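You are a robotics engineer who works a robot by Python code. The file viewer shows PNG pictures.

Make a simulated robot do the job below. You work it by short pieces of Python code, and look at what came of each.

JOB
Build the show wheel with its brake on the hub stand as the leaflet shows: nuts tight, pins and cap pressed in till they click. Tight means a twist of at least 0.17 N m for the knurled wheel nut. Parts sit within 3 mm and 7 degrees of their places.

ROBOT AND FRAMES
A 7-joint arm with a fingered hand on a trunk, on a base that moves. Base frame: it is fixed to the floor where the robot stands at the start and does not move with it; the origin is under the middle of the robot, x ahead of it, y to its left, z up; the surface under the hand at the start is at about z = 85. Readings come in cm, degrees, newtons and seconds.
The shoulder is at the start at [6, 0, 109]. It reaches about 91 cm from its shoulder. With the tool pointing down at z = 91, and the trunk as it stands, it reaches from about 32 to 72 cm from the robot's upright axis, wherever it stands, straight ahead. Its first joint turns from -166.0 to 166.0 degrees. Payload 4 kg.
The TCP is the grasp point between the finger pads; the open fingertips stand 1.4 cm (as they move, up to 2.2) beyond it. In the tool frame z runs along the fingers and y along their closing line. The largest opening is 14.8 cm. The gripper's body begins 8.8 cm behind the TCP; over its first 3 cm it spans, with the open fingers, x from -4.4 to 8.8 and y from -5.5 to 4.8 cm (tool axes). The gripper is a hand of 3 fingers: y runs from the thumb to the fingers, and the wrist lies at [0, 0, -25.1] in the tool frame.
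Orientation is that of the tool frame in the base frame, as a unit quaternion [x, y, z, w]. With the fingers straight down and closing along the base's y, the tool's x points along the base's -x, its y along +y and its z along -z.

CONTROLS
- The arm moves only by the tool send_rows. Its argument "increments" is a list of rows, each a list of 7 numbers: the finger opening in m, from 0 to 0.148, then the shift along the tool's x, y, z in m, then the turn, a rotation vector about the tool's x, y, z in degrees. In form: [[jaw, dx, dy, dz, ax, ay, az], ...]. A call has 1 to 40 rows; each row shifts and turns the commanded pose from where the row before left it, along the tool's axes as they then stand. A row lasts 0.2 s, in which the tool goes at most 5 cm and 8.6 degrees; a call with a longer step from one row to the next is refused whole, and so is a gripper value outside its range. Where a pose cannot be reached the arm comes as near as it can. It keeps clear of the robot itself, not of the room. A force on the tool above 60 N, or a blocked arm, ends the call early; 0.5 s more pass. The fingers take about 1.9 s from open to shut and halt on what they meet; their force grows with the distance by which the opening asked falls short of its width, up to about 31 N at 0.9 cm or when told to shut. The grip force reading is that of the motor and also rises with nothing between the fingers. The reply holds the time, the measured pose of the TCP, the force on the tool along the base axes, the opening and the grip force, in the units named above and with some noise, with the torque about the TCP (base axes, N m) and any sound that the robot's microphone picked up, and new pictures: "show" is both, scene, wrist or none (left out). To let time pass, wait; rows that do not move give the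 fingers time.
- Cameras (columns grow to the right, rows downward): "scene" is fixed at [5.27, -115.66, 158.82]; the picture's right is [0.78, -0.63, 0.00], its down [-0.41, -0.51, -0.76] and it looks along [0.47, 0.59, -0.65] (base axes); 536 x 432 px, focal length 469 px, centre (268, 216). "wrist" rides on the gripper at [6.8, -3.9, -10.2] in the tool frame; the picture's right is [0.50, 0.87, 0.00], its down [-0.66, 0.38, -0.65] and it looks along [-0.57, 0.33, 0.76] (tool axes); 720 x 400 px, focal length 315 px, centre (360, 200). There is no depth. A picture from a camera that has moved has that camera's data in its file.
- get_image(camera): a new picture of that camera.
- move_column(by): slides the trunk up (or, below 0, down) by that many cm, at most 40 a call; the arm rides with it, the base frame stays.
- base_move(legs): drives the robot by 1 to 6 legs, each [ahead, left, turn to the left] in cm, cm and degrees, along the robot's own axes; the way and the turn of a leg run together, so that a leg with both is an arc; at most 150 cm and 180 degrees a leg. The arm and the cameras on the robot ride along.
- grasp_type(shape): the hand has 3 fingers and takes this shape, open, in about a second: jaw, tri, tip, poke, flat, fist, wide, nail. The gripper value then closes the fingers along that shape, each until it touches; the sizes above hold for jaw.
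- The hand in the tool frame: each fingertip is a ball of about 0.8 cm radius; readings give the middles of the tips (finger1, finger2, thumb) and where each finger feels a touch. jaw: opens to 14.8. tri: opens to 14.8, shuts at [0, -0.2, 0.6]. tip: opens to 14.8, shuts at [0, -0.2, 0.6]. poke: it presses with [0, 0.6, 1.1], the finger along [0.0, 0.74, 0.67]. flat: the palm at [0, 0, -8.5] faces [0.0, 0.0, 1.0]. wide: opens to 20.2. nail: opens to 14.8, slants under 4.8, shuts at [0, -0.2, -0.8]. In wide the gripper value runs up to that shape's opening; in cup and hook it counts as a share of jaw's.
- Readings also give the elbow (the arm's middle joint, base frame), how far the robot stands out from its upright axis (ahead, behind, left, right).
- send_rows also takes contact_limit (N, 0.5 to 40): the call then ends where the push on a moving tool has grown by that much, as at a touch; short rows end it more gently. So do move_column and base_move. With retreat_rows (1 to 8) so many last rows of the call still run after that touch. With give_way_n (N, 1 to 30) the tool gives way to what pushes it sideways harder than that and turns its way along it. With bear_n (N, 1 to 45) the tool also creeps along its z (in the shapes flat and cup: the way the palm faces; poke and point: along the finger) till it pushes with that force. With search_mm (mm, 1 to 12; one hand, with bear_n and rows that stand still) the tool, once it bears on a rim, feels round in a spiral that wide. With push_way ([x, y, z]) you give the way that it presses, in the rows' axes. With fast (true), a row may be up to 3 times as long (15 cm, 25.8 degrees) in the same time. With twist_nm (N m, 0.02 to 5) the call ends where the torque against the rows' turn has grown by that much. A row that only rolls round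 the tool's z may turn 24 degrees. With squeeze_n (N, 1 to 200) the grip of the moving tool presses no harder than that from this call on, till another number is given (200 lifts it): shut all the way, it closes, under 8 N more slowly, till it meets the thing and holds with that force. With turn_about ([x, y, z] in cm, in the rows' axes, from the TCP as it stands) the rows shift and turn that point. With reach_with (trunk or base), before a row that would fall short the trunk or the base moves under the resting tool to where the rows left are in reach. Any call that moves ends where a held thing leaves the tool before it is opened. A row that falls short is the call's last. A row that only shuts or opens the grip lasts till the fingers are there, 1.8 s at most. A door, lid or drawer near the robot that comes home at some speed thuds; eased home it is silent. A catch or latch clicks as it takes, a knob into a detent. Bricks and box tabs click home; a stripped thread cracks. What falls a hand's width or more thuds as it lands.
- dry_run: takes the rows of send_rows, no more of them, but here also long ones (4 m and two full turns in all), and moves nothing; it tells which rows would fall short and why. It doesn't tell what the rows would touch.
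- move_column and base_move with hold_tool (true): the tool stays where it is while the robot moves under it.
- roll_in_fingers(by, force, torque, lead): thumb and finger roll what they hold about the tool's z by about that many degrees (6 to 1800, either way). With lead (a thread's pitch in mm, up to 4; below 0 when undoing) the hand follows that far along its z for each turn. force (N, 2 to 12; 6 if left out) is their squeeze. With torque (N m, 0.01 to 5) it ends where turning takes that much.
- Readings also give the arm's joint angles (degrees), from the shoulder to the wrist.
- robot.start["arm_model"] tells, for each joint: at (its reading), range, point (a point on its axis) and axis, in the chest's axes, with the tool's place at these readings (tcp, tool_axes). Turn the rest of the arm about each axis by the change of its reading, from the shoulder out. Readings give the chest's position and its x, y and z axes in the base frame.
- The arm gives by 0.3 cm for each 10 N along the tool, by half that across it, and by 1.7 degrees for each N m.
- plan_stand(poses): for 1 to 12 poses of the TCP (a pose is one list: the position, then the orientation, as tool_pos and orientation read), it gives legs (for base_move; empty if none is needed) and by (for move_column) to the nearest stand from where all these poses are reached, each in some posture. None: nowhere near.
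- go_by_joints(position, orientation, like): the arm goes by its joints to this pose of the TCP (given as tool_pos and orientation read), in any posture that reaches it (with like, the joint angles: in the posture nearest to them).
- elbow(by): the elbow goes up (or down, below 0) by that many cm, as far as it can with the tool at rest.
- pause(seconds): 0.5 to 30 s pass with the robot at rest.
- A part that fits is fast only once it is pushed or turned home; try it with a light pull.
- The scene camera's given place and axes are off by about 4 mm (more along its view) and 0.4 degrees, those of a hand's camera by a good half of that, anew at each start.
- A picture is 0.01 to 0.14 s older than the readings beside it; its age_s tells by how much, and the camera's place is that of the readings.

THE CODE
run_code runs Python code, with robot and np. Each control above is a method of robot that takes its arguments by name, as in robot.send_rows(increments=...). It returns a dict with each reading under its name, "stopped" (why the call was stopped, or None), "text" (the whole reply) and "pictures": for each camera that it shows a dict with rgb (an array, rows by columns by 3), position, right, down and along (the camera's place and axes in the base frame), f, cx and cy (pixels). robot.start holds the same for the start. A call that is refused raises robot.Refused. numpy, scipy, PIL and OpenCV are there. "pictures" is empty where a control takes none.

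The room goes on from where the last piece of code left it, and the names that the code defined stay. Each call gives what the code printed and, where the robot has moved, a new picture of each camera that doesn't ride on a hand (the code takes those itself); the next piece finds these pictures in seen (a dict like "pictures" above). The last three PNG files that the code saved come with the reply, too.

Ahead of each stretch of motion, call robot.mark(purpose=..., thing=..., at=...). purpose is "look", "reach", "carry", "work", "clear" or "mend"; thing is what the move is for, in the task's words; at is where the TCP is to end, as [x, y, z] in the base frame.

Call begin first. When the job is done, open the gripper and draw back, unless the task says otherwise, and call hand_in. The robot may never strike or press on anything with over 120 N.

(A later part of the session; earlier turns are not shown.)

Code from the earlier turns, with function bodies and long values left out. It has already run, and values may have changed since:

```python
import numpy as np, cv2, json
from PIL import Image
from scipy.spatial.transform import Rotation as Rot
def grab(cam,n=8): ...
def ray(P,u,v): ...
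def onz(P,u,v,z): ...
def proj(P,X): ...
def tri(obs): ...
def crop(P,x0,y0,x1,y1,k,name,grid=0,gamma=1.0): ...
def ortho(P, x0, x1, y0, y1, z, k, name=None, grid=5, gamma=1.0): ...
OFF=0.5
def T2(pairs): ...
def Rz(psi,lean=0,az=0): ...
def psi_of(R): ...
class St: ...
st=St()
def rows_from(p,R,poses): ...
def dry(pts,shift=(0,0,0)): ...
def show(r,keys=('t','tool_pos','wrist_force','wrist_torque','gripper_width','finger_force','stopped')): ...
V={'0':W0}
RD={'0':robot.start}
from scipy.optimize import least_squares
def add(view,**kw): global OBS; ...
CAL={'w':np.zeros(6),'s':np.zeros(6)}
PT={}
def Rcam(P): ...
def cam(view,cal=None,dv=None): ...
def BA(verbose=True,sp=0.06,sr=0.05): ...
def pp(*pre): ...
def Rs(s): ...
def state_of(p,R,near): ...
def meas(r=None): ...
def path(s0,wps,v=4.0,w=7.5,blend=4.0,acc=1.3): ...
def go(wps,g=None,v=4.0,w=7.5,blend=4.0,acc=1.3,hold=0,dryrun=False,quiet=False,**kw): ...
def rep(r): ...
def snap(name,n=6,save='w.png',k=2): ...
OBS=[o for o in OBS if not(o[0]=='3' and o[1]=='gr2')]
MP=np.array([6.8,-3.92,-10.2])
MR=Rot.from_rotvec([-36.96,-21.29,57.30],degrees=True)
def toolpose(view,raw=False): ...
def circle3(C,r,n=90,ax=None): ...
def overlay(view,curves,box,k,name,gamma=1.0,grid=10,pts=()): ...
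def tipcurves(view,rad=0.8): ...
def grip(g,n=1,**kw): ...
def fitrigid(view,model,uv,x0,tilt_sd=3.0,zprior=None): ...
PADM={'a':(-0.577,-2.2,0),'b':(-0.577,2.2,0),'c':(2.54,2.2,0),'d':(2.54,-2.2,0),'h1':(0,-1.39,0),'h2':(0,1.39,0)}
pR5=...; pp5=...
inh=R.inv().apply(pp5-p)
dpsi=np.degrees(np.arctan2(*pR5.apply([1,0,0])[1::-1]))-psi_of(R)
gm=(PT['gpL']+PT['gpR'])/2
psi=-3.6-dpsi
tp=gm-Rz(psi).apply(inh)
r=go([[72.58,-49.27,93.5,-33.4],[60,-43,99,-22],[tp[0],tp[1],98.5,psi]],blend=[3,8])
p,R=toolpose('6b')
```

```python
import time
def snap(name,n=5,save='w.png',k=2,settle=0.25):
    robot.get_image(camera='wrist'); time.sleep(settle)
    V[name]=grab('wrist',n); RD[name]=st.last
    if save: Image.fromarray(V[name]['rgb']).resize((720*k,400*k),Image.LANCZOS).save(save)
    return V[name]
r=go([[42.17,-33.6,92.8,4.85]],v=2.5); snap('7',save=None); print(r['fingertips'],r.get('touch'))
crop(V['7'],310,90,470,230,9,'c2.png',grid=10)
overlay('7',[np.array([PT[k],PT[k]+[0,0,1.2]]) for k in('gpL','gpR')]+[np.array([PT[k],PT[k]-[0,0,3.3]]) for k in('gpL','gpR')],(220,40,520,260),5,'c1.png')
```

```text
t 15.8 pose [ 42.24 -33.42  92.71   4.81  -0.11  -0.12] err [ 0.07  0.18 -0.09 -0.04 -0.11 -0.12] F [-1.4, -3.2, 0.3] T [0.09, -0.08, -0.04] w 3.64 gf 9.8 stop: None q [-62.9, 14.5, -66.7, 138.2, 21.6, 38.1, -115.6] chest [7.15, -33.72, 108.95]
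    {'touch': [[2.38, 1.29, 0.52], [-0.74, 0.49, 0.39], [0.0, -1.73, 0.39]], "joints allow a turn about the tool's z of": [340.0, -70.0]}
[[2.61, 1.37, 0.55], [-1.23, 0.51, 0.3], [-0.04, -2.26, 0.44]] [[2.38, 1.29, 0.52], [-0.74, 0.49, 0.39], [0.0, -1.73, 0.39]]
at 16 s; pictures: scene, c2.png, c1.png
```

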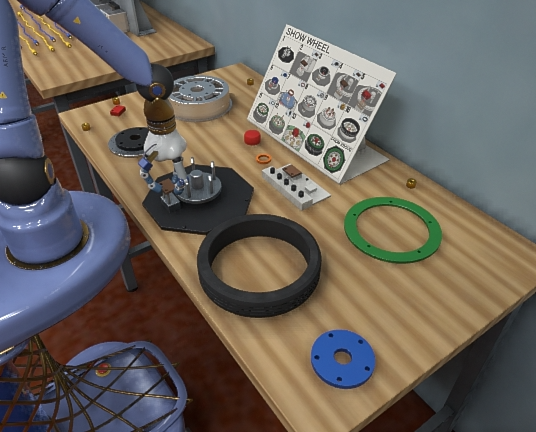

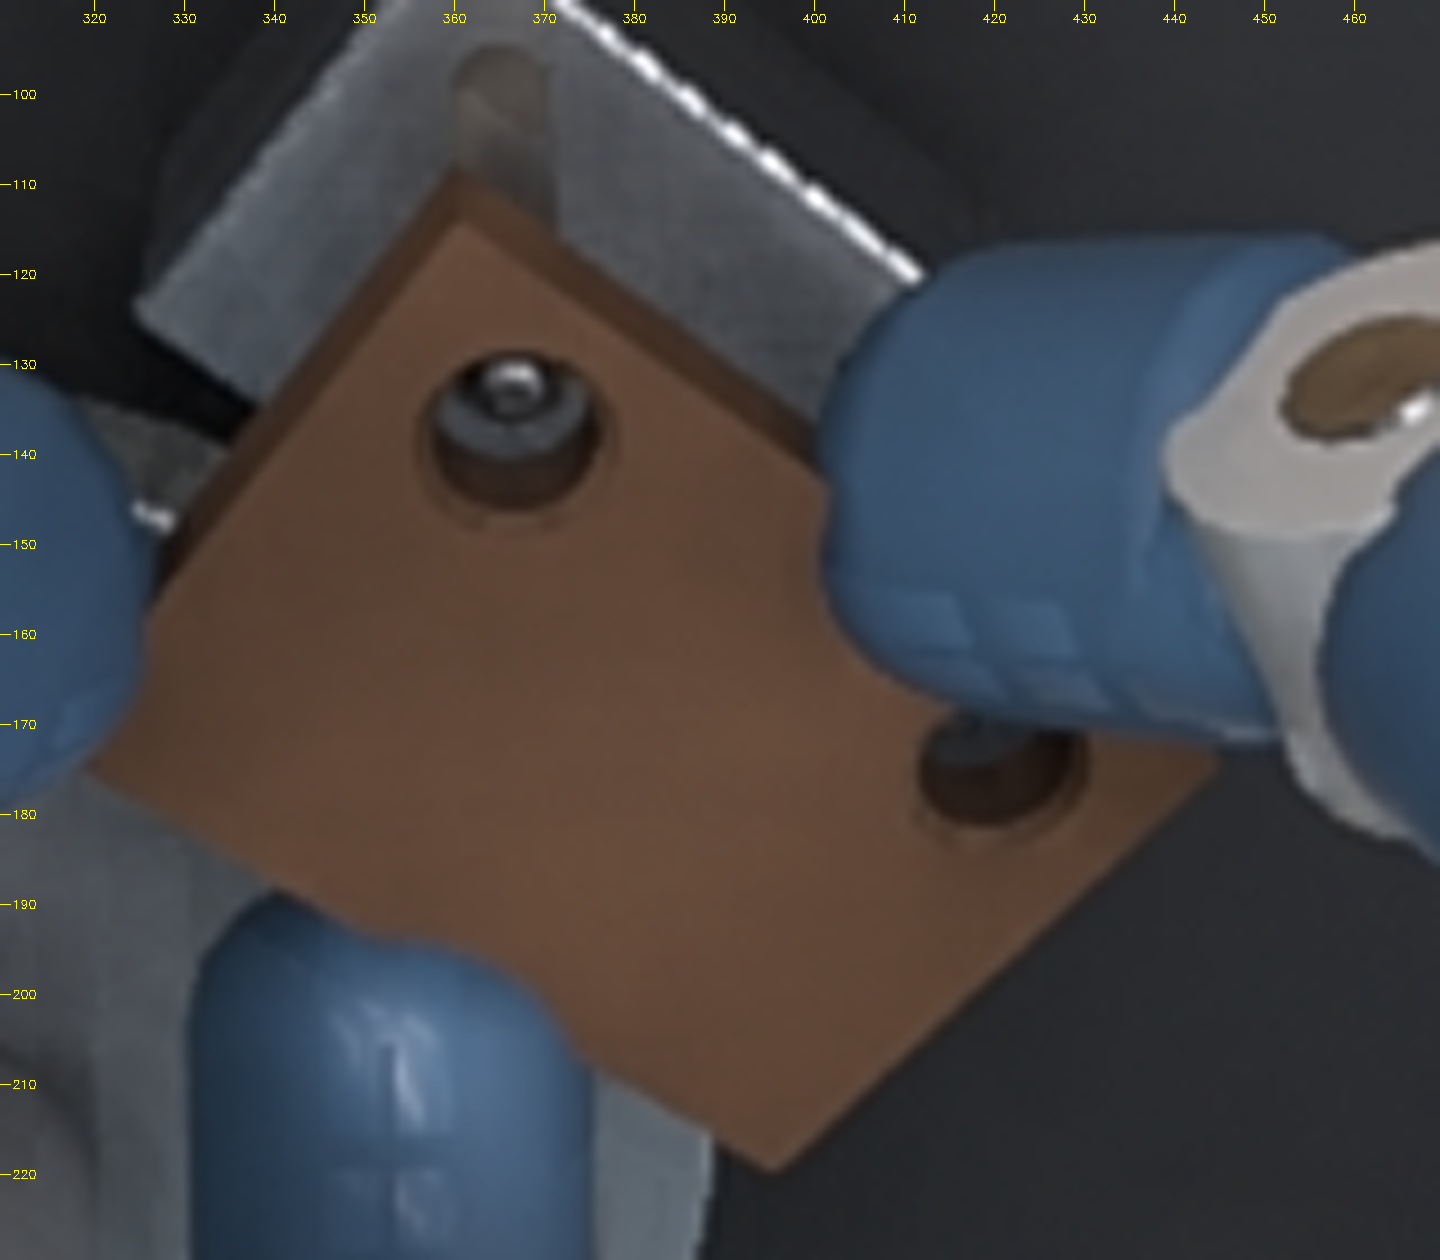

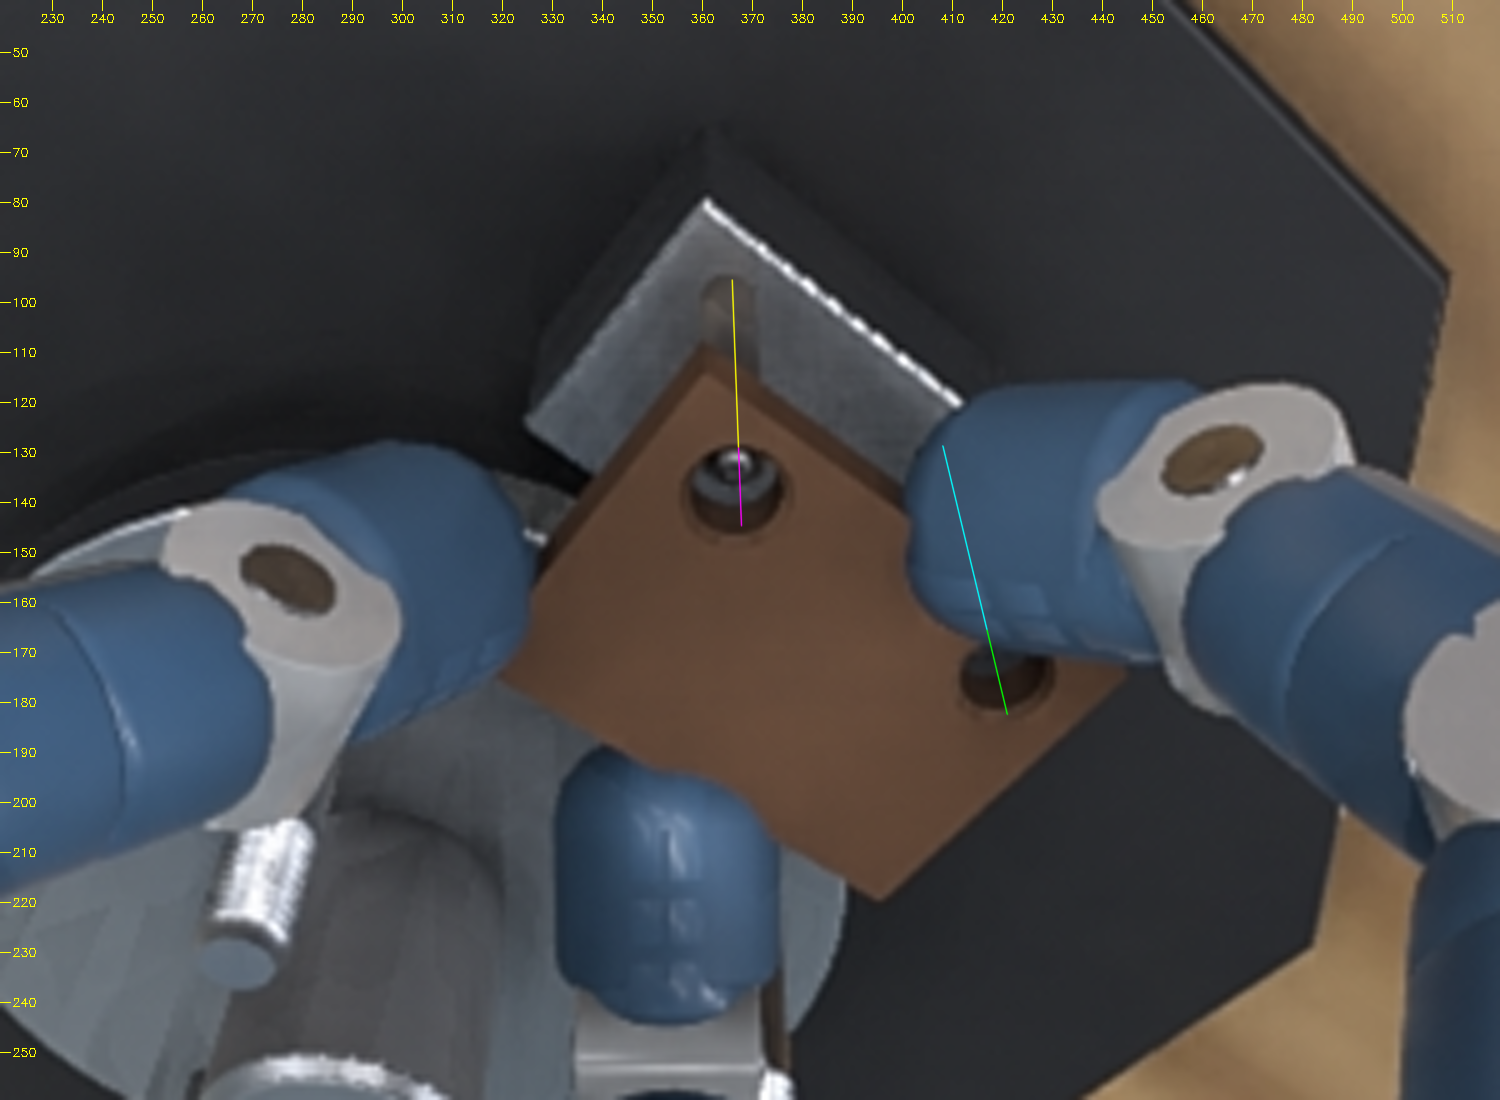

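```python
def toolray(u,v):
    c=CAL['w']; o=MP+MR.apply(c[:3]); M=MR*Rot.from_rotvec(c[3:],degrees=True)
    d=M.apply([(u+OFF-360)/314.8,(v+OFF-200)/314.8,1]); return o,d
def onfinger(u,v,which,off):
    e={'f1':np.array([.866,.5,0]),'th':np.array([0,-1.,0])}[which]; n={'f1':np.array([.5,-.866,0]),'th':np.array([1.,0,0])}[which]
    o,d=toolray(u,v); t=(off-o@n)/(d@n); X=o+t*d; return np.round([X@e,X[2]],2)
for nm,tip,a,b,c_,d_ in [('open',8.2,(581,92),(601,174),(127,90),(109,172)),('7.0',4.3,(498,120),(573,175),(231,135),(124,173)),('5.8',3.8,(483.5,125),(559,176),(245,140),(141,173.5)),('v6',(2.9,2.08),(462,134),(539,178),(280,157),(177,178))]:
    print(nm,tip,'f1 dist',onfinger(*a,'f1',0.9),'mid',onfinger(*b,'f1',1.1),'th dist',onfinger(*c_,'th',0.9),'mid',onfinger(*d_,'th',1.1))
Image.fromarray(V['7']['rgb']).resize((1440,800),Image.LANCZOS).save('w.png')
s=grab('scene',8); crop(s,120,100,230,220,10,'c1.png')
```

```text
open 8.2 f1 dist [ 7.61 -1.77] mid [ 6.44 -5.  ] th dist [ 7.73 -1.84] mid [ 6.49 -4.99]
7.0 4.3 f1 dist [ 5.5  -1.34] mid [ 6.02 -4.76] th dist [ 4.93 -1.78] mid [ 6.27 -4.87]
5.8 3.8 f1 dist [ 5.07 -1.26] mid [ 5.79 -4.64] th dist [ 4.51 -1.72] mid [ 6.02 -4.72]
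v6 (2.9, 2.08) f1 dist [ 4.39 -1.22] mid [ 5.44 -4.48] th dist [ 3.37 -1.79] mid [ 5.39 -4.46]
at 16 s; pictures: w.png, c1.png
```

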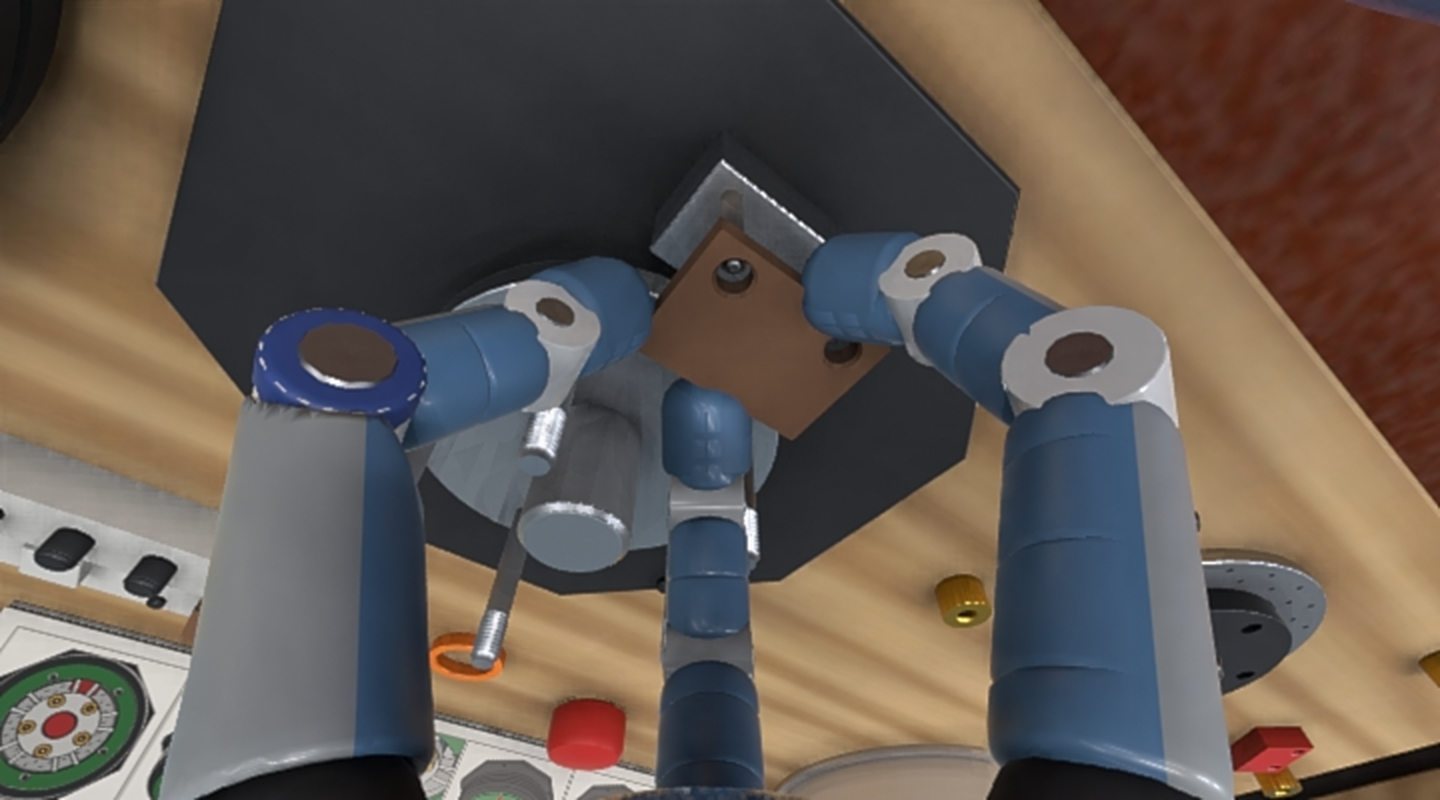

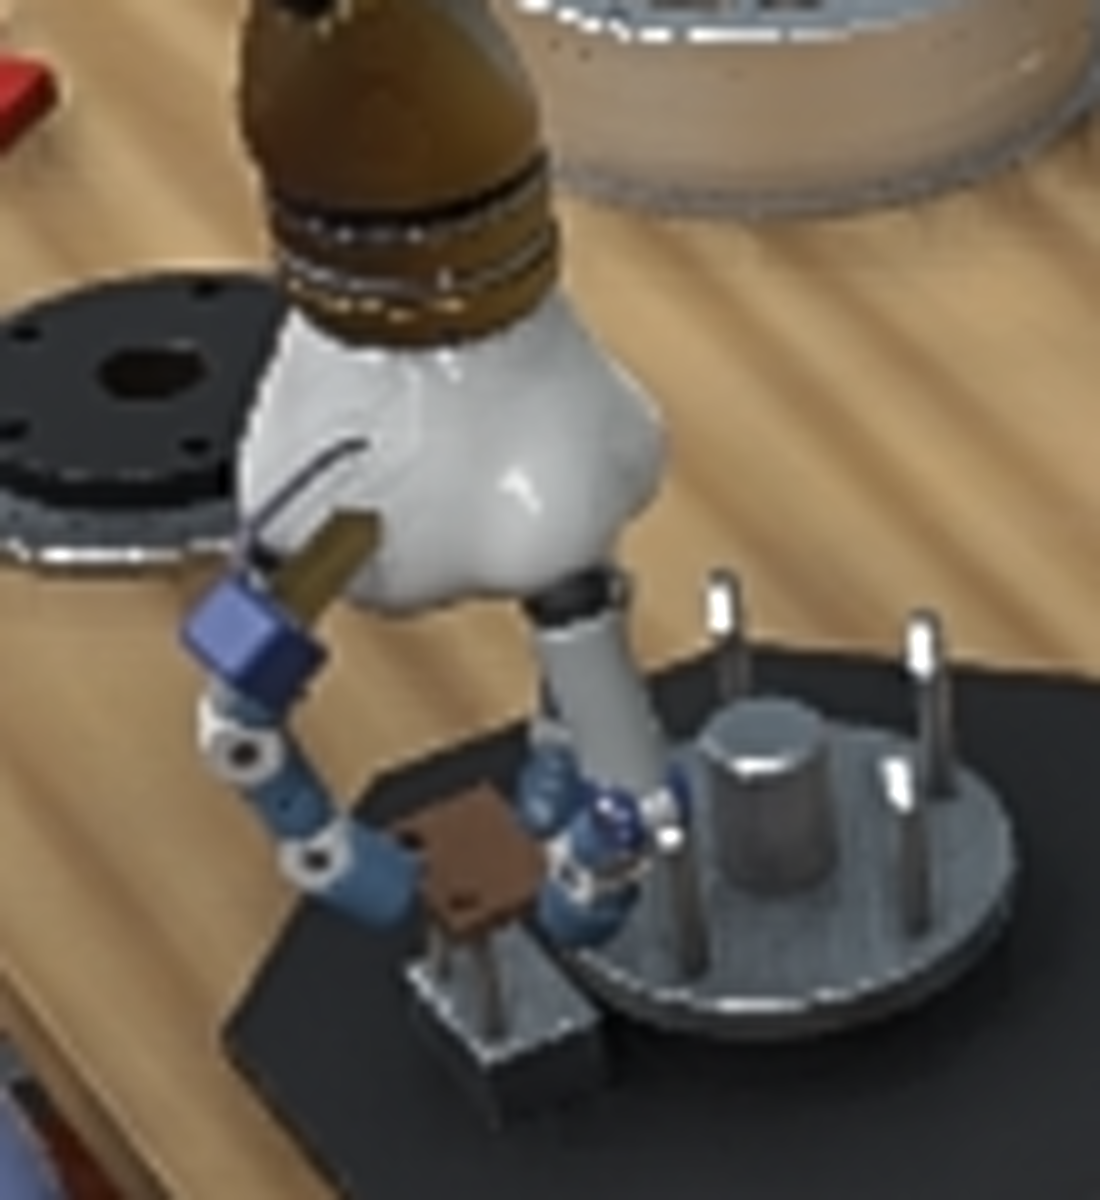

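```python
add('7',gpR=(366.5,133.4),bRo=(360.7,78.8),bRi=(324.3,123.8),studA=(267.3,232.3),studE=(241.5,330.6),spig=(286.6,271.5),octL1=(509.5,94),octL2=(482.3,228.5),oct6=(78,142.5))
BA(); pp('gp','b','stud','spig')
pq,pR=fitrigid('7',[PADM[k] for k in('a','b','c','d','h1','h2')],[(360.6,114),(445.3,174.3),(395.4,219.8),(318.5,175.3),(367,138.3),(420.6,174.8)],[40.7,-32.9,92.4,-4])
p,R=toolpose('7'); print(p,psi_of(R),st.s)
```

```text
w [ 0.169 -0.185 -0.179 -0.329  0.163  0.039] sd [0.154 0.172 0.185 0.097 0.098 0.116]
s [-0.228  0.321 -0.185 -0.126  0.005  0.072]
0 29 rms 2.23 [ 0.04 -0.02  0.03 -0.02 -0.05 -0.  ] [('studE', [16.9, 0.5])]
1 41 rms 3.81 [-0.02  0.01  0.03 -0.    0.02  0.01] [('studE', [34.0, 5.6])]
2 18 rms 0.13 [-0.06  0.04 -0.03  0.    0.01  0.  ] []
3 17 rms 0.14 [ 0.07 -0.02 -0.01 -0.01 -0.01 -0.01] []
4 10 rms 0.15 [-0.01  0.03  0.05  0.   -0.01  0.02] []
6b 14 rms 0.17 [ 0.07  0.01 -0.02  0.   -0.   -0.01] []
7 9 rms 0.37 [-0.08 -0.05 -0.04  0.03  0.03 -0.01] []
S 46 rms 2.29 0 [('studE', [-18.3, -11.9])]
bLi [ 42.98 -30.75  88.44] | bLo [ 40.01 -30.53  88.39] | bRi [ 42.72 -35.12  88.28] | bRo [ 39.74 -34.95  88.41] | gpL [ 40.58 -31.39  91.77] | gpR [ 40.41 -34.19  91.69] | spig [ 48.93 -33.31  92.89] | studA [ 45.06 -35.79  94.35] | studB [ 45.38 -30.41  94.4 ] | studC [ 50.63 -29.03  94.32] | studD [ 53.55 -33.58  94.33] | studE [ 46.92 -35.27  97.46] | 
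fit [ 40.411 -32.755  92.146  -1.275   2.422  -4.914] res px [-0.2  1.4 -1.1 -0.2  1.5  0.8 -1.8 -1.6  1.4  0.3  0.3 -0.8] sd [0.024 0.021 0.05  0.242 0.576 0.615]
[ 42.178 -33.593  92.729] 4.679451785723913 [ 42.17 -33.6   92.8    4.85   0.     0.  ]
at 16 s; pictures: none, as the robot has not moved
```

```python
OBS=[o for o in OBS if not(o[0]=='7' and o[1]=='studE')]; add('7',studD=(241.5,330.6))
BA(); pp('gp','b','stud','spig')
PO={'4':dict(a=(304.3,149.8),b=(415.9,149.8),c=(408.4,208.2),d=(311.8,208.1),h1=(325.8,162),h2=(394.2,162)),
 '5':dict(a=(343.6,120.6),c=(396.6,219.5),d=(309.2,180.5),h1=(354.4,142.4)),
 '6b':dict(a=(361.2,115.3),b=(443.3,176.8),c=(392.8,221.3),h1=(366.6,139.6),h2=(418.3,176.5)),
 '7':dict(a=(360.6,114),b=(445.3,174.3),c=(395.4,219.8),h1=(367,138.3),h2=(420.6,174.8))}
def padm(L,D,e,s=2.79): return {'a':(-e,-L/2,0),'b':(-e,L/2,0),'c':(D-e,L/2,0),'d':(D-e,-L/2,0),'h1':(0,-s/2,0),'h2':(0,s/2,0)}
def f(x):
    M=padm(*x[:3]); res=[]
    for i,(v,o) in enumerate(PO.items()):
        y=x[3+6*i:9+6*i]; Rr=Rot.from_rotvec([y[4],y[5],0],degrees=True)*Rot.from_euler('z',y[3],degrees=True)
        res+=[(proj(cam(v),Rr.apply([M[k] for k in o])+y[:3])-np.array(list(o.values()))-OFF).ravel(), y[4:]/(0.2 if v=='4' else 10)]
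    return np.concatenate(res)
s=least_squares(f,np.r_[4.4,3.1,.57,71.7,-49,87,-3,0,0,71.7,-48,87,-33,0,0,40.5,-32.6,98,-13,0,0,40.5,-32.8,92,-3,0,0]); print(s.x[:3]); print(s.x[3:].reshape(-1,6)); print(np.round(s.fun,1)); PADM=padm(*s.x[:3])
print(toolpose('7')[0])
```

```text
w [ 0.184 -0.147 -0.161 -0.3    0.117  0.01 ] sd [0.155 0.167 0.181 0.097 0.097 0.115]
s [-0.064  0.32  -0.101 -0.122 -0.054  0.064]
0 29 rms 0.21 [ 0.04 -0.02  0.03 -0.01 -0.05 -0.01] []
1 41 rms 0.25 [-0.02  0.01  0.03  0.01  0.02  0.01] []
2 18 rms 0.13 [-0.06  0.04 -0.03  0.    0.01  0.  ] []
3 17 rms 0.13 [ 0.07 -0.02 -0.01 -0.01 -0.01 -0.01] []
4 10 rms 0.15 [-0.01  0.03  0.04  0.   -0.    0.02] []
6b 14 rms 0.17 [ 0.07  0.01 -0.03  0.01 -0.   -0.01] []
7 9 rms 0.19 [-0.09 -0.05 -0.02  0.    0.02  0.  ] []
S 46 rms 0.26 0 []
bLi [ 43.02 -30.75  88.44] | bLo [ 40.04 -30.52  88.39] | bRi [ 42.74 -35.11  88.31] | bRo [ 39.77 -34.94  88.43] | gpL [ 40.61 -31.38  91.75] | gpR [ 40.44 -34.17  91.71] | spig [ 48.96 -33.29  92.91] | studA [ 45.1  -35.77  94.37] | studB [ 45.42 -30.41  94.39] | studC [ 50.67 -29.03  94.3 ] | studD [ 53.59 -33.57  94.32] | studE [ 50.15 -37.75  94.26] | 
[4.389 3.131 0.614]
[[ 71.775 -49.041  87.138  -3.44    0.006  -0.005]
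 [ 71.613 -48.044  87.201 -32.67    1.177  -2.352]
 [ 40.547 -32.4    98.297 -12.874   0.672  -3.408]
 [ 40.304 -32.894  92.498  -2.15    0.801  -2.377]]
[-0.1 -0.3  0.1 -0.4 -0.5 -0.2  0.3 -0.  -0.1  0.5  0.3  0.4  0.  -0.  -0.2 -0.4 -0.1 -0.1  0.1  0.   0.2  0.5  0.1 -0.2 -0.5 -0.1 -0.4 -0.  -0.1 -0.1  0.5 -0.   0.6
  0.2  0.1 -0.3 -0.3 -0.  -0.1  0.1 -0.1 -0.   0.4  0.   0.2 -0.1  0.1 -0.2]
[ 42.175 -33.591  92.747]
at 16 s; pictures: none, as the robot has not moved
```

```python
def about(piv_now,piv_new,view,psi=None,lx=None,ly=None):
    """commanded state that brings the point piv_now (as seen in view, riding with the tool) to piv_new"""
    p,R=toolpose(view); s=st.s.copy(); R_old=Rs(s)
    for i,x in zip((3,4,5),(psi,lx,ly)):
        if x is not None: s[i]=x
    d=np.array(piv_now)-p; dR=Rs(s)*R_old.inv()
    s[:3]=st.s[:3]+(np.array(piv_new)-dR.apply(d)-p); return s
piv=np.array([40.31,-32.88,92.28])
a=about(piv,[40.50,-32.80,92.15],'7',psi=3.6,lx=5,ly=2); b=about(piv,[40.50,-32.80,91.05],'7',psi=3.6,lx=5,ly=2); print(a,b)
r=go([a,b],v=0.6,w=3,acc=0.3,blend=0.1,contact_limit=6); snap('8',save=None); crop(V['8'],220,60,520,270,5,'c1.png',grid=10)
```

```text
[ 42.298 -33.579  92.803   3.6     5.      2.   ] [ 42.298 -33.579  91.703   3.6     5.      2.   ]
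t 17.3 pose [ 42.34 -33.53  91.76   3.33   4.75   2.09] err [ 0.04  0.05  0.06 -0.27 -0.25  0.09] F [-1.3, 0.0, 1.9] T [0.04, 0.01, -0.08] w 3.61 gf 9.6 stop: None q [-59.7, 11.7, -64.4, 142.4, 26.2, 30.5, -119.9] chest [7.15, -33.69, 108.95]
    {'touch': [[2.33, 1.36, 0.47], [-0.73, 0.51, 0.33], [-0.13, -1.76, 0.4]], "joints allow a turn about the tool's z of": [340.0, -60.0]}
at 17 s; pictures: scene, c1.png
```

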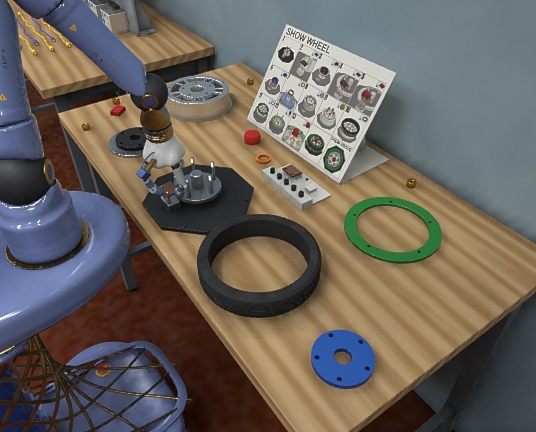

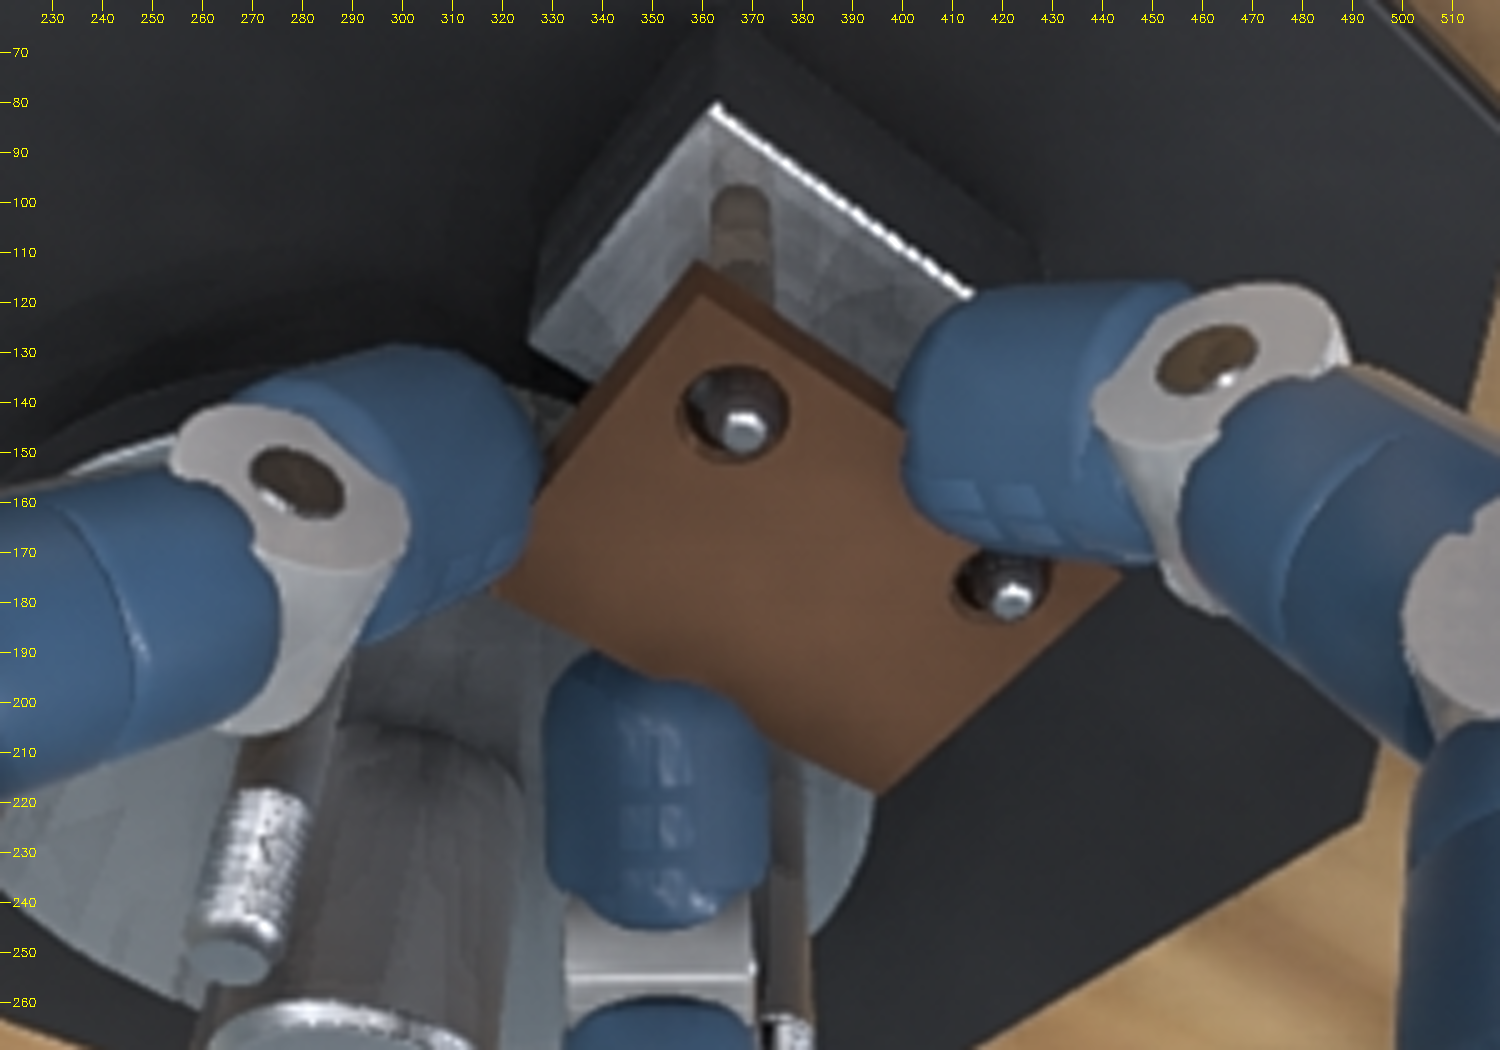

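```python
r=go([[42.27,-33.58,90.8]],v=0.5,acc=0.3,contact_limit=4)
robot.mark(purpose='clear',thing='first brake pad',at=[41.6,-34.1,97.0])
z=st.s[2]
r=go([[41.65,-34.1,z+0.15]],g=4.4,v=0.5,acc=0.45); snap('9',save=None); crop(V['9'],220,40,520,270,5,'c1.png',grid=10); print(r['fingertips'],r.get('touch'))
```

```text
t 18.6 pose [ 42.23 -33.43  91.1    2.98   4.53   2.3 ] err [0. 0. 0. 0. 0. 0.] F [0.3, -1.7, -0.5] T [0.12, 0.01, -0.15] w 3.61 gf 10.1 stop: stopped in row 3: the force on the tool changed by as much as was asked; the commanded pose now lies on the row's line, as far along as the tool got q [-56.6, 12.8, -61.7, 142.8, 29.3, 29.7, -122.8] chest [7.17, -33.71, 108.95]
    {'touch': [[2.29, 1.3, 0.48], [-0.69, 0.5, 0.36], [-0.07, -1.72, 0.35]], "joints allow a turn about the tool's z of": [340.0, -60.0], 'stopped in row 3': "the force on the tool changed by as much as was asked; the commanded pose now lies on the row's line, as far along as the tool got"}
t 19.5 pose [ 41.92 -34.25  91.32   3.44   5.1    2.22] err [ 0.27 -0.15  0.07  0.46  0.57 -0.08] F [1.3, -0.1, 0.3] T [-0.02, 0.02, 0.0] w 4.25 gf 0.1 stop: None q [-57.6, 11.0, -63.5, 143.9, 26.7, 28.8, -122.1] chest [7.19, -33.68, 108.95]
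    {'touch': [None, [-1.05, 0.79, 0.41], None], "joints allow a turn about the tool's z of": [340.0, -60.0]}
[[2.77, 1.53, 0.54], [-1.77, 0.7, 0.33], [-0.02, -2.47, 0.29]] [None, [-1.05, 0.79, 0.41], None]
at 19 s; pictures: scene, c1.png
```

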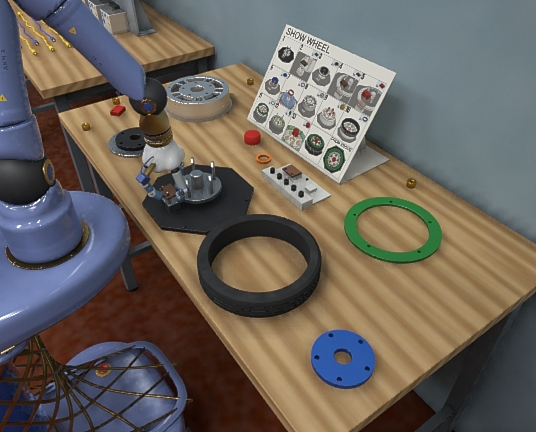

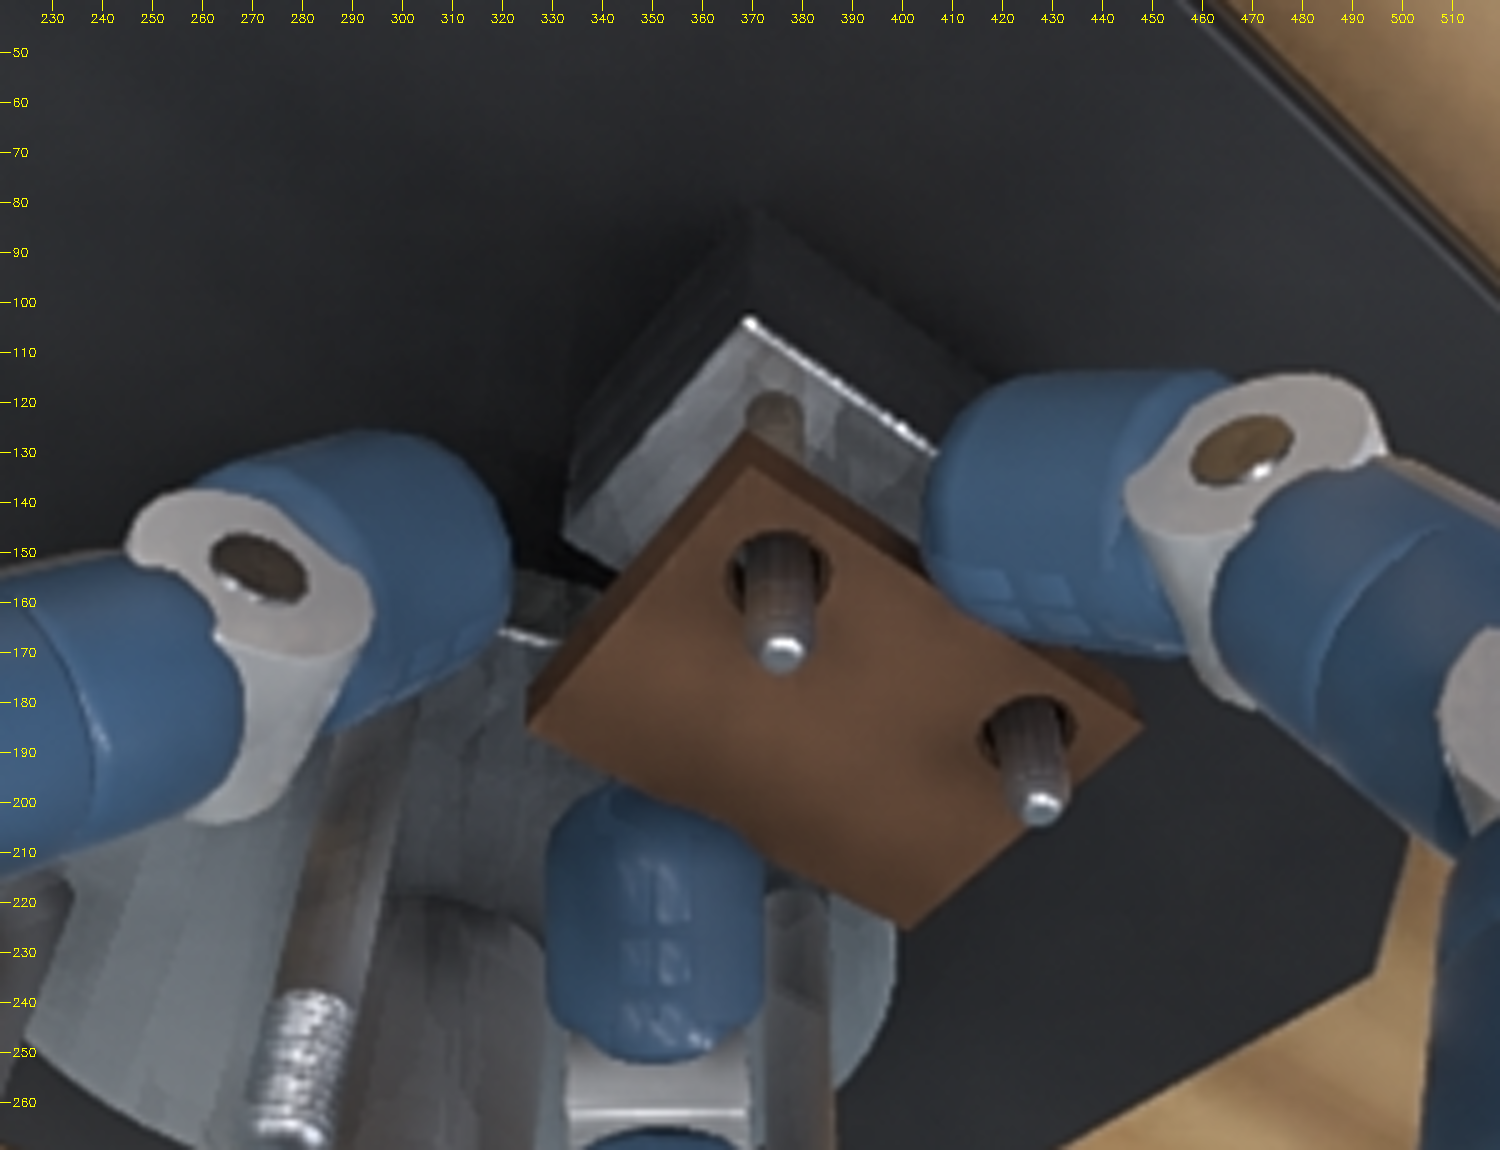

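```python
r=go([[41.7,-34.3,st.s[2]+0.3]],g=5.6,v=0.5,acc=0.45); snap('9',save=None); crop(V['9'],220,40,520,270,5,'c1.png',grid=10); print(r['fingertips'],r.get('touch'))
```

```text
t 20.2 pose [ 41.83 -34.32  91.53   3.44   5.1    2.1 ] err [ 0.13 -0.02 -0.02  0.46  0.57 -0.19] F [0.9, -0.1, 0.3] T [0.0, -0.01, -0.03] w 5.57 gf 0.1 stop: None q [-58.4, 10.5, -64.5, 143.7, 25.3, 29.3, -121.1] chest [7.17, -33.69, 108.95]
    {"joints allow a turn about the tool's z of": [340.0, -60.0]}
[[3.13, 1.84, 0.6], [-3.24, 1.84, 0.59], [0.01, -3.51, 0.63]] None
at 20 s; pictures: scene, c1.png
```

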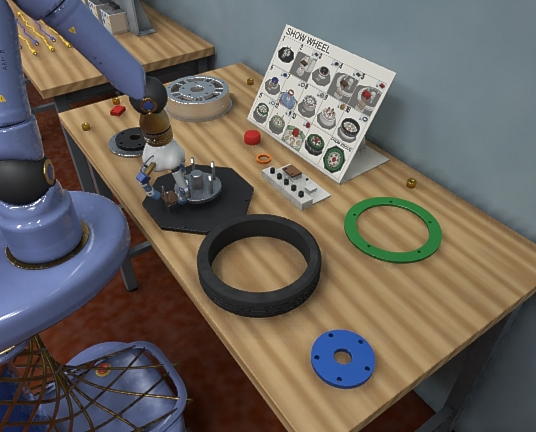

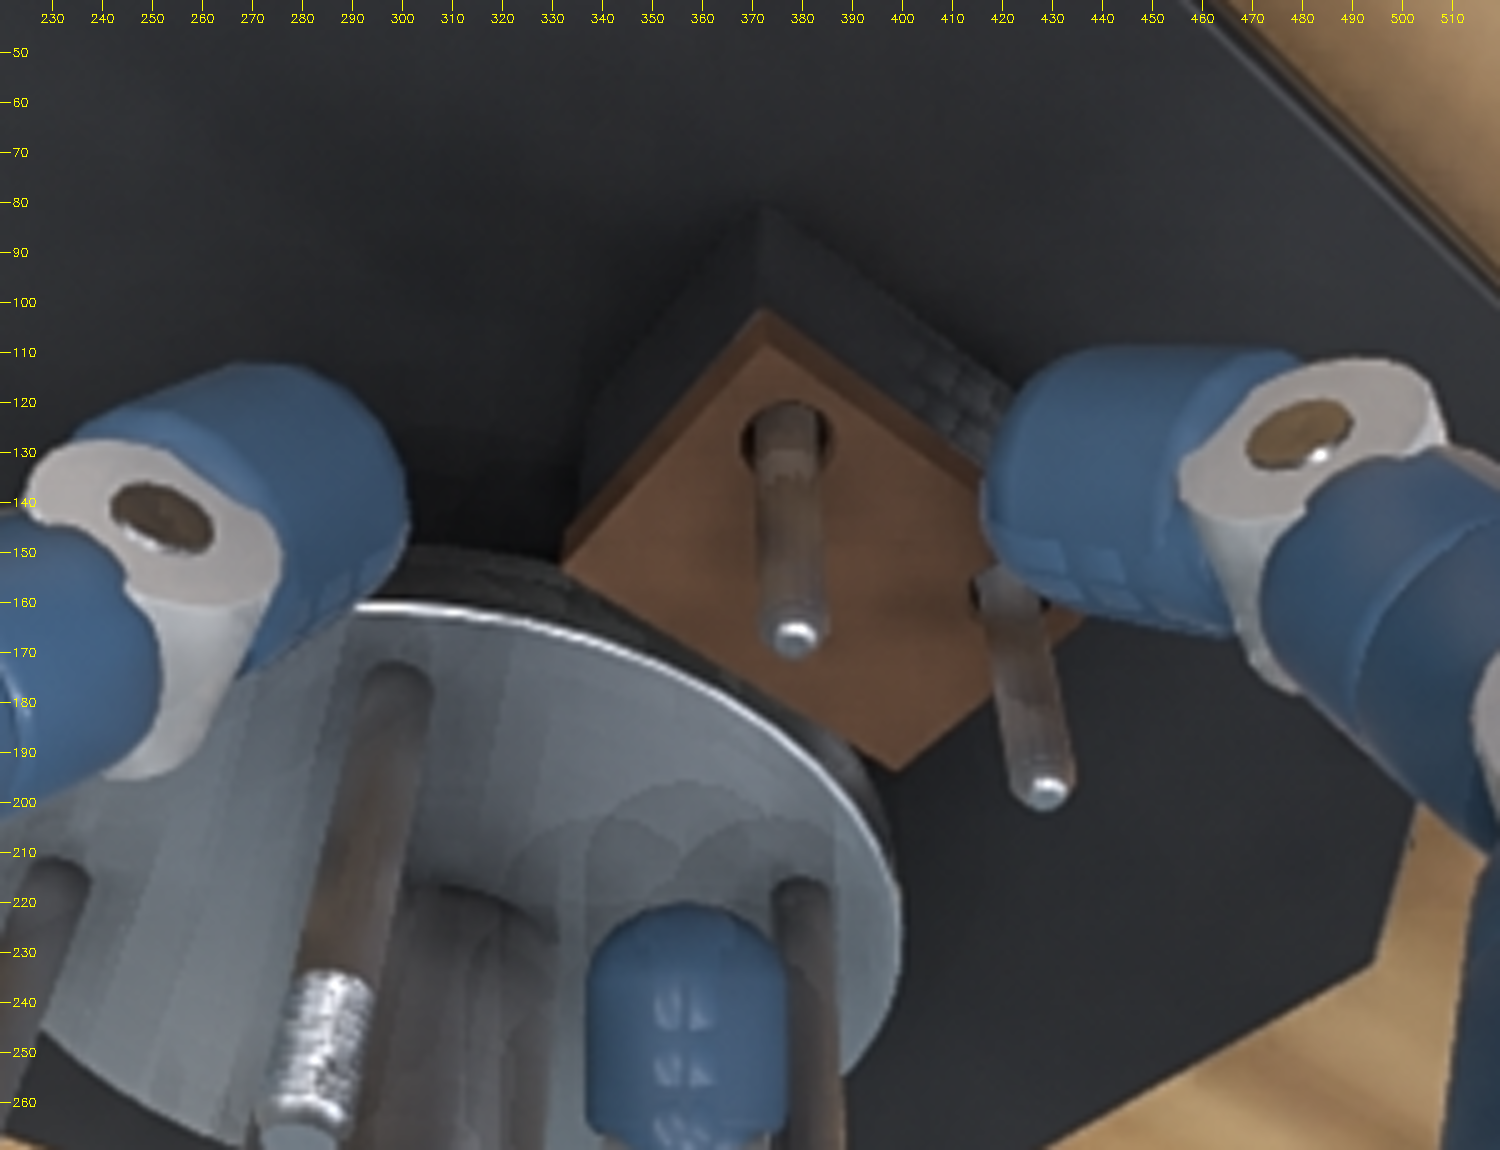

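```python
add('9',gpR=(378.3,167.8),gpL=(428.7,199),octL2=(494.3,232))
robot.mark(purpose='reach',thing='brake disc',at=[48.6,0.1,87.3])
r=go([[41.0,-34.3,98.5,3,3,1],[45,-18,100,-20,0,0],[48.6,0.1,95,-45,0,0]],g=[5.6,13.0,13.0],blend=[3,8]); snap('10'); print(r['fingertips'])
```

```text
t 23.3 pose [ 48.49   0.37  94.9  -44.31   0.51  -0.58] err [-0.11  0.27 -0.1   0.69  0.51 -0.58] F [0.4, 0.7, -0.1] T [0.01, 0.02, -0.01] w 12.94 gf 0.1 stop: None q [-77.4, 39.8, -47.0, 94.4, 31.9, 60.0, -25.2] chest [7.16, -33.68, 108.97]
    {"joints allow a turn about the tool's z of": [220.0, -210.0]}
[[6.3, 3.67, 0.59], [-6.24, 3.74, 0.62], [0.03, -7.22, 0.56]]
at 23 s; pictures: scene, w.png
```

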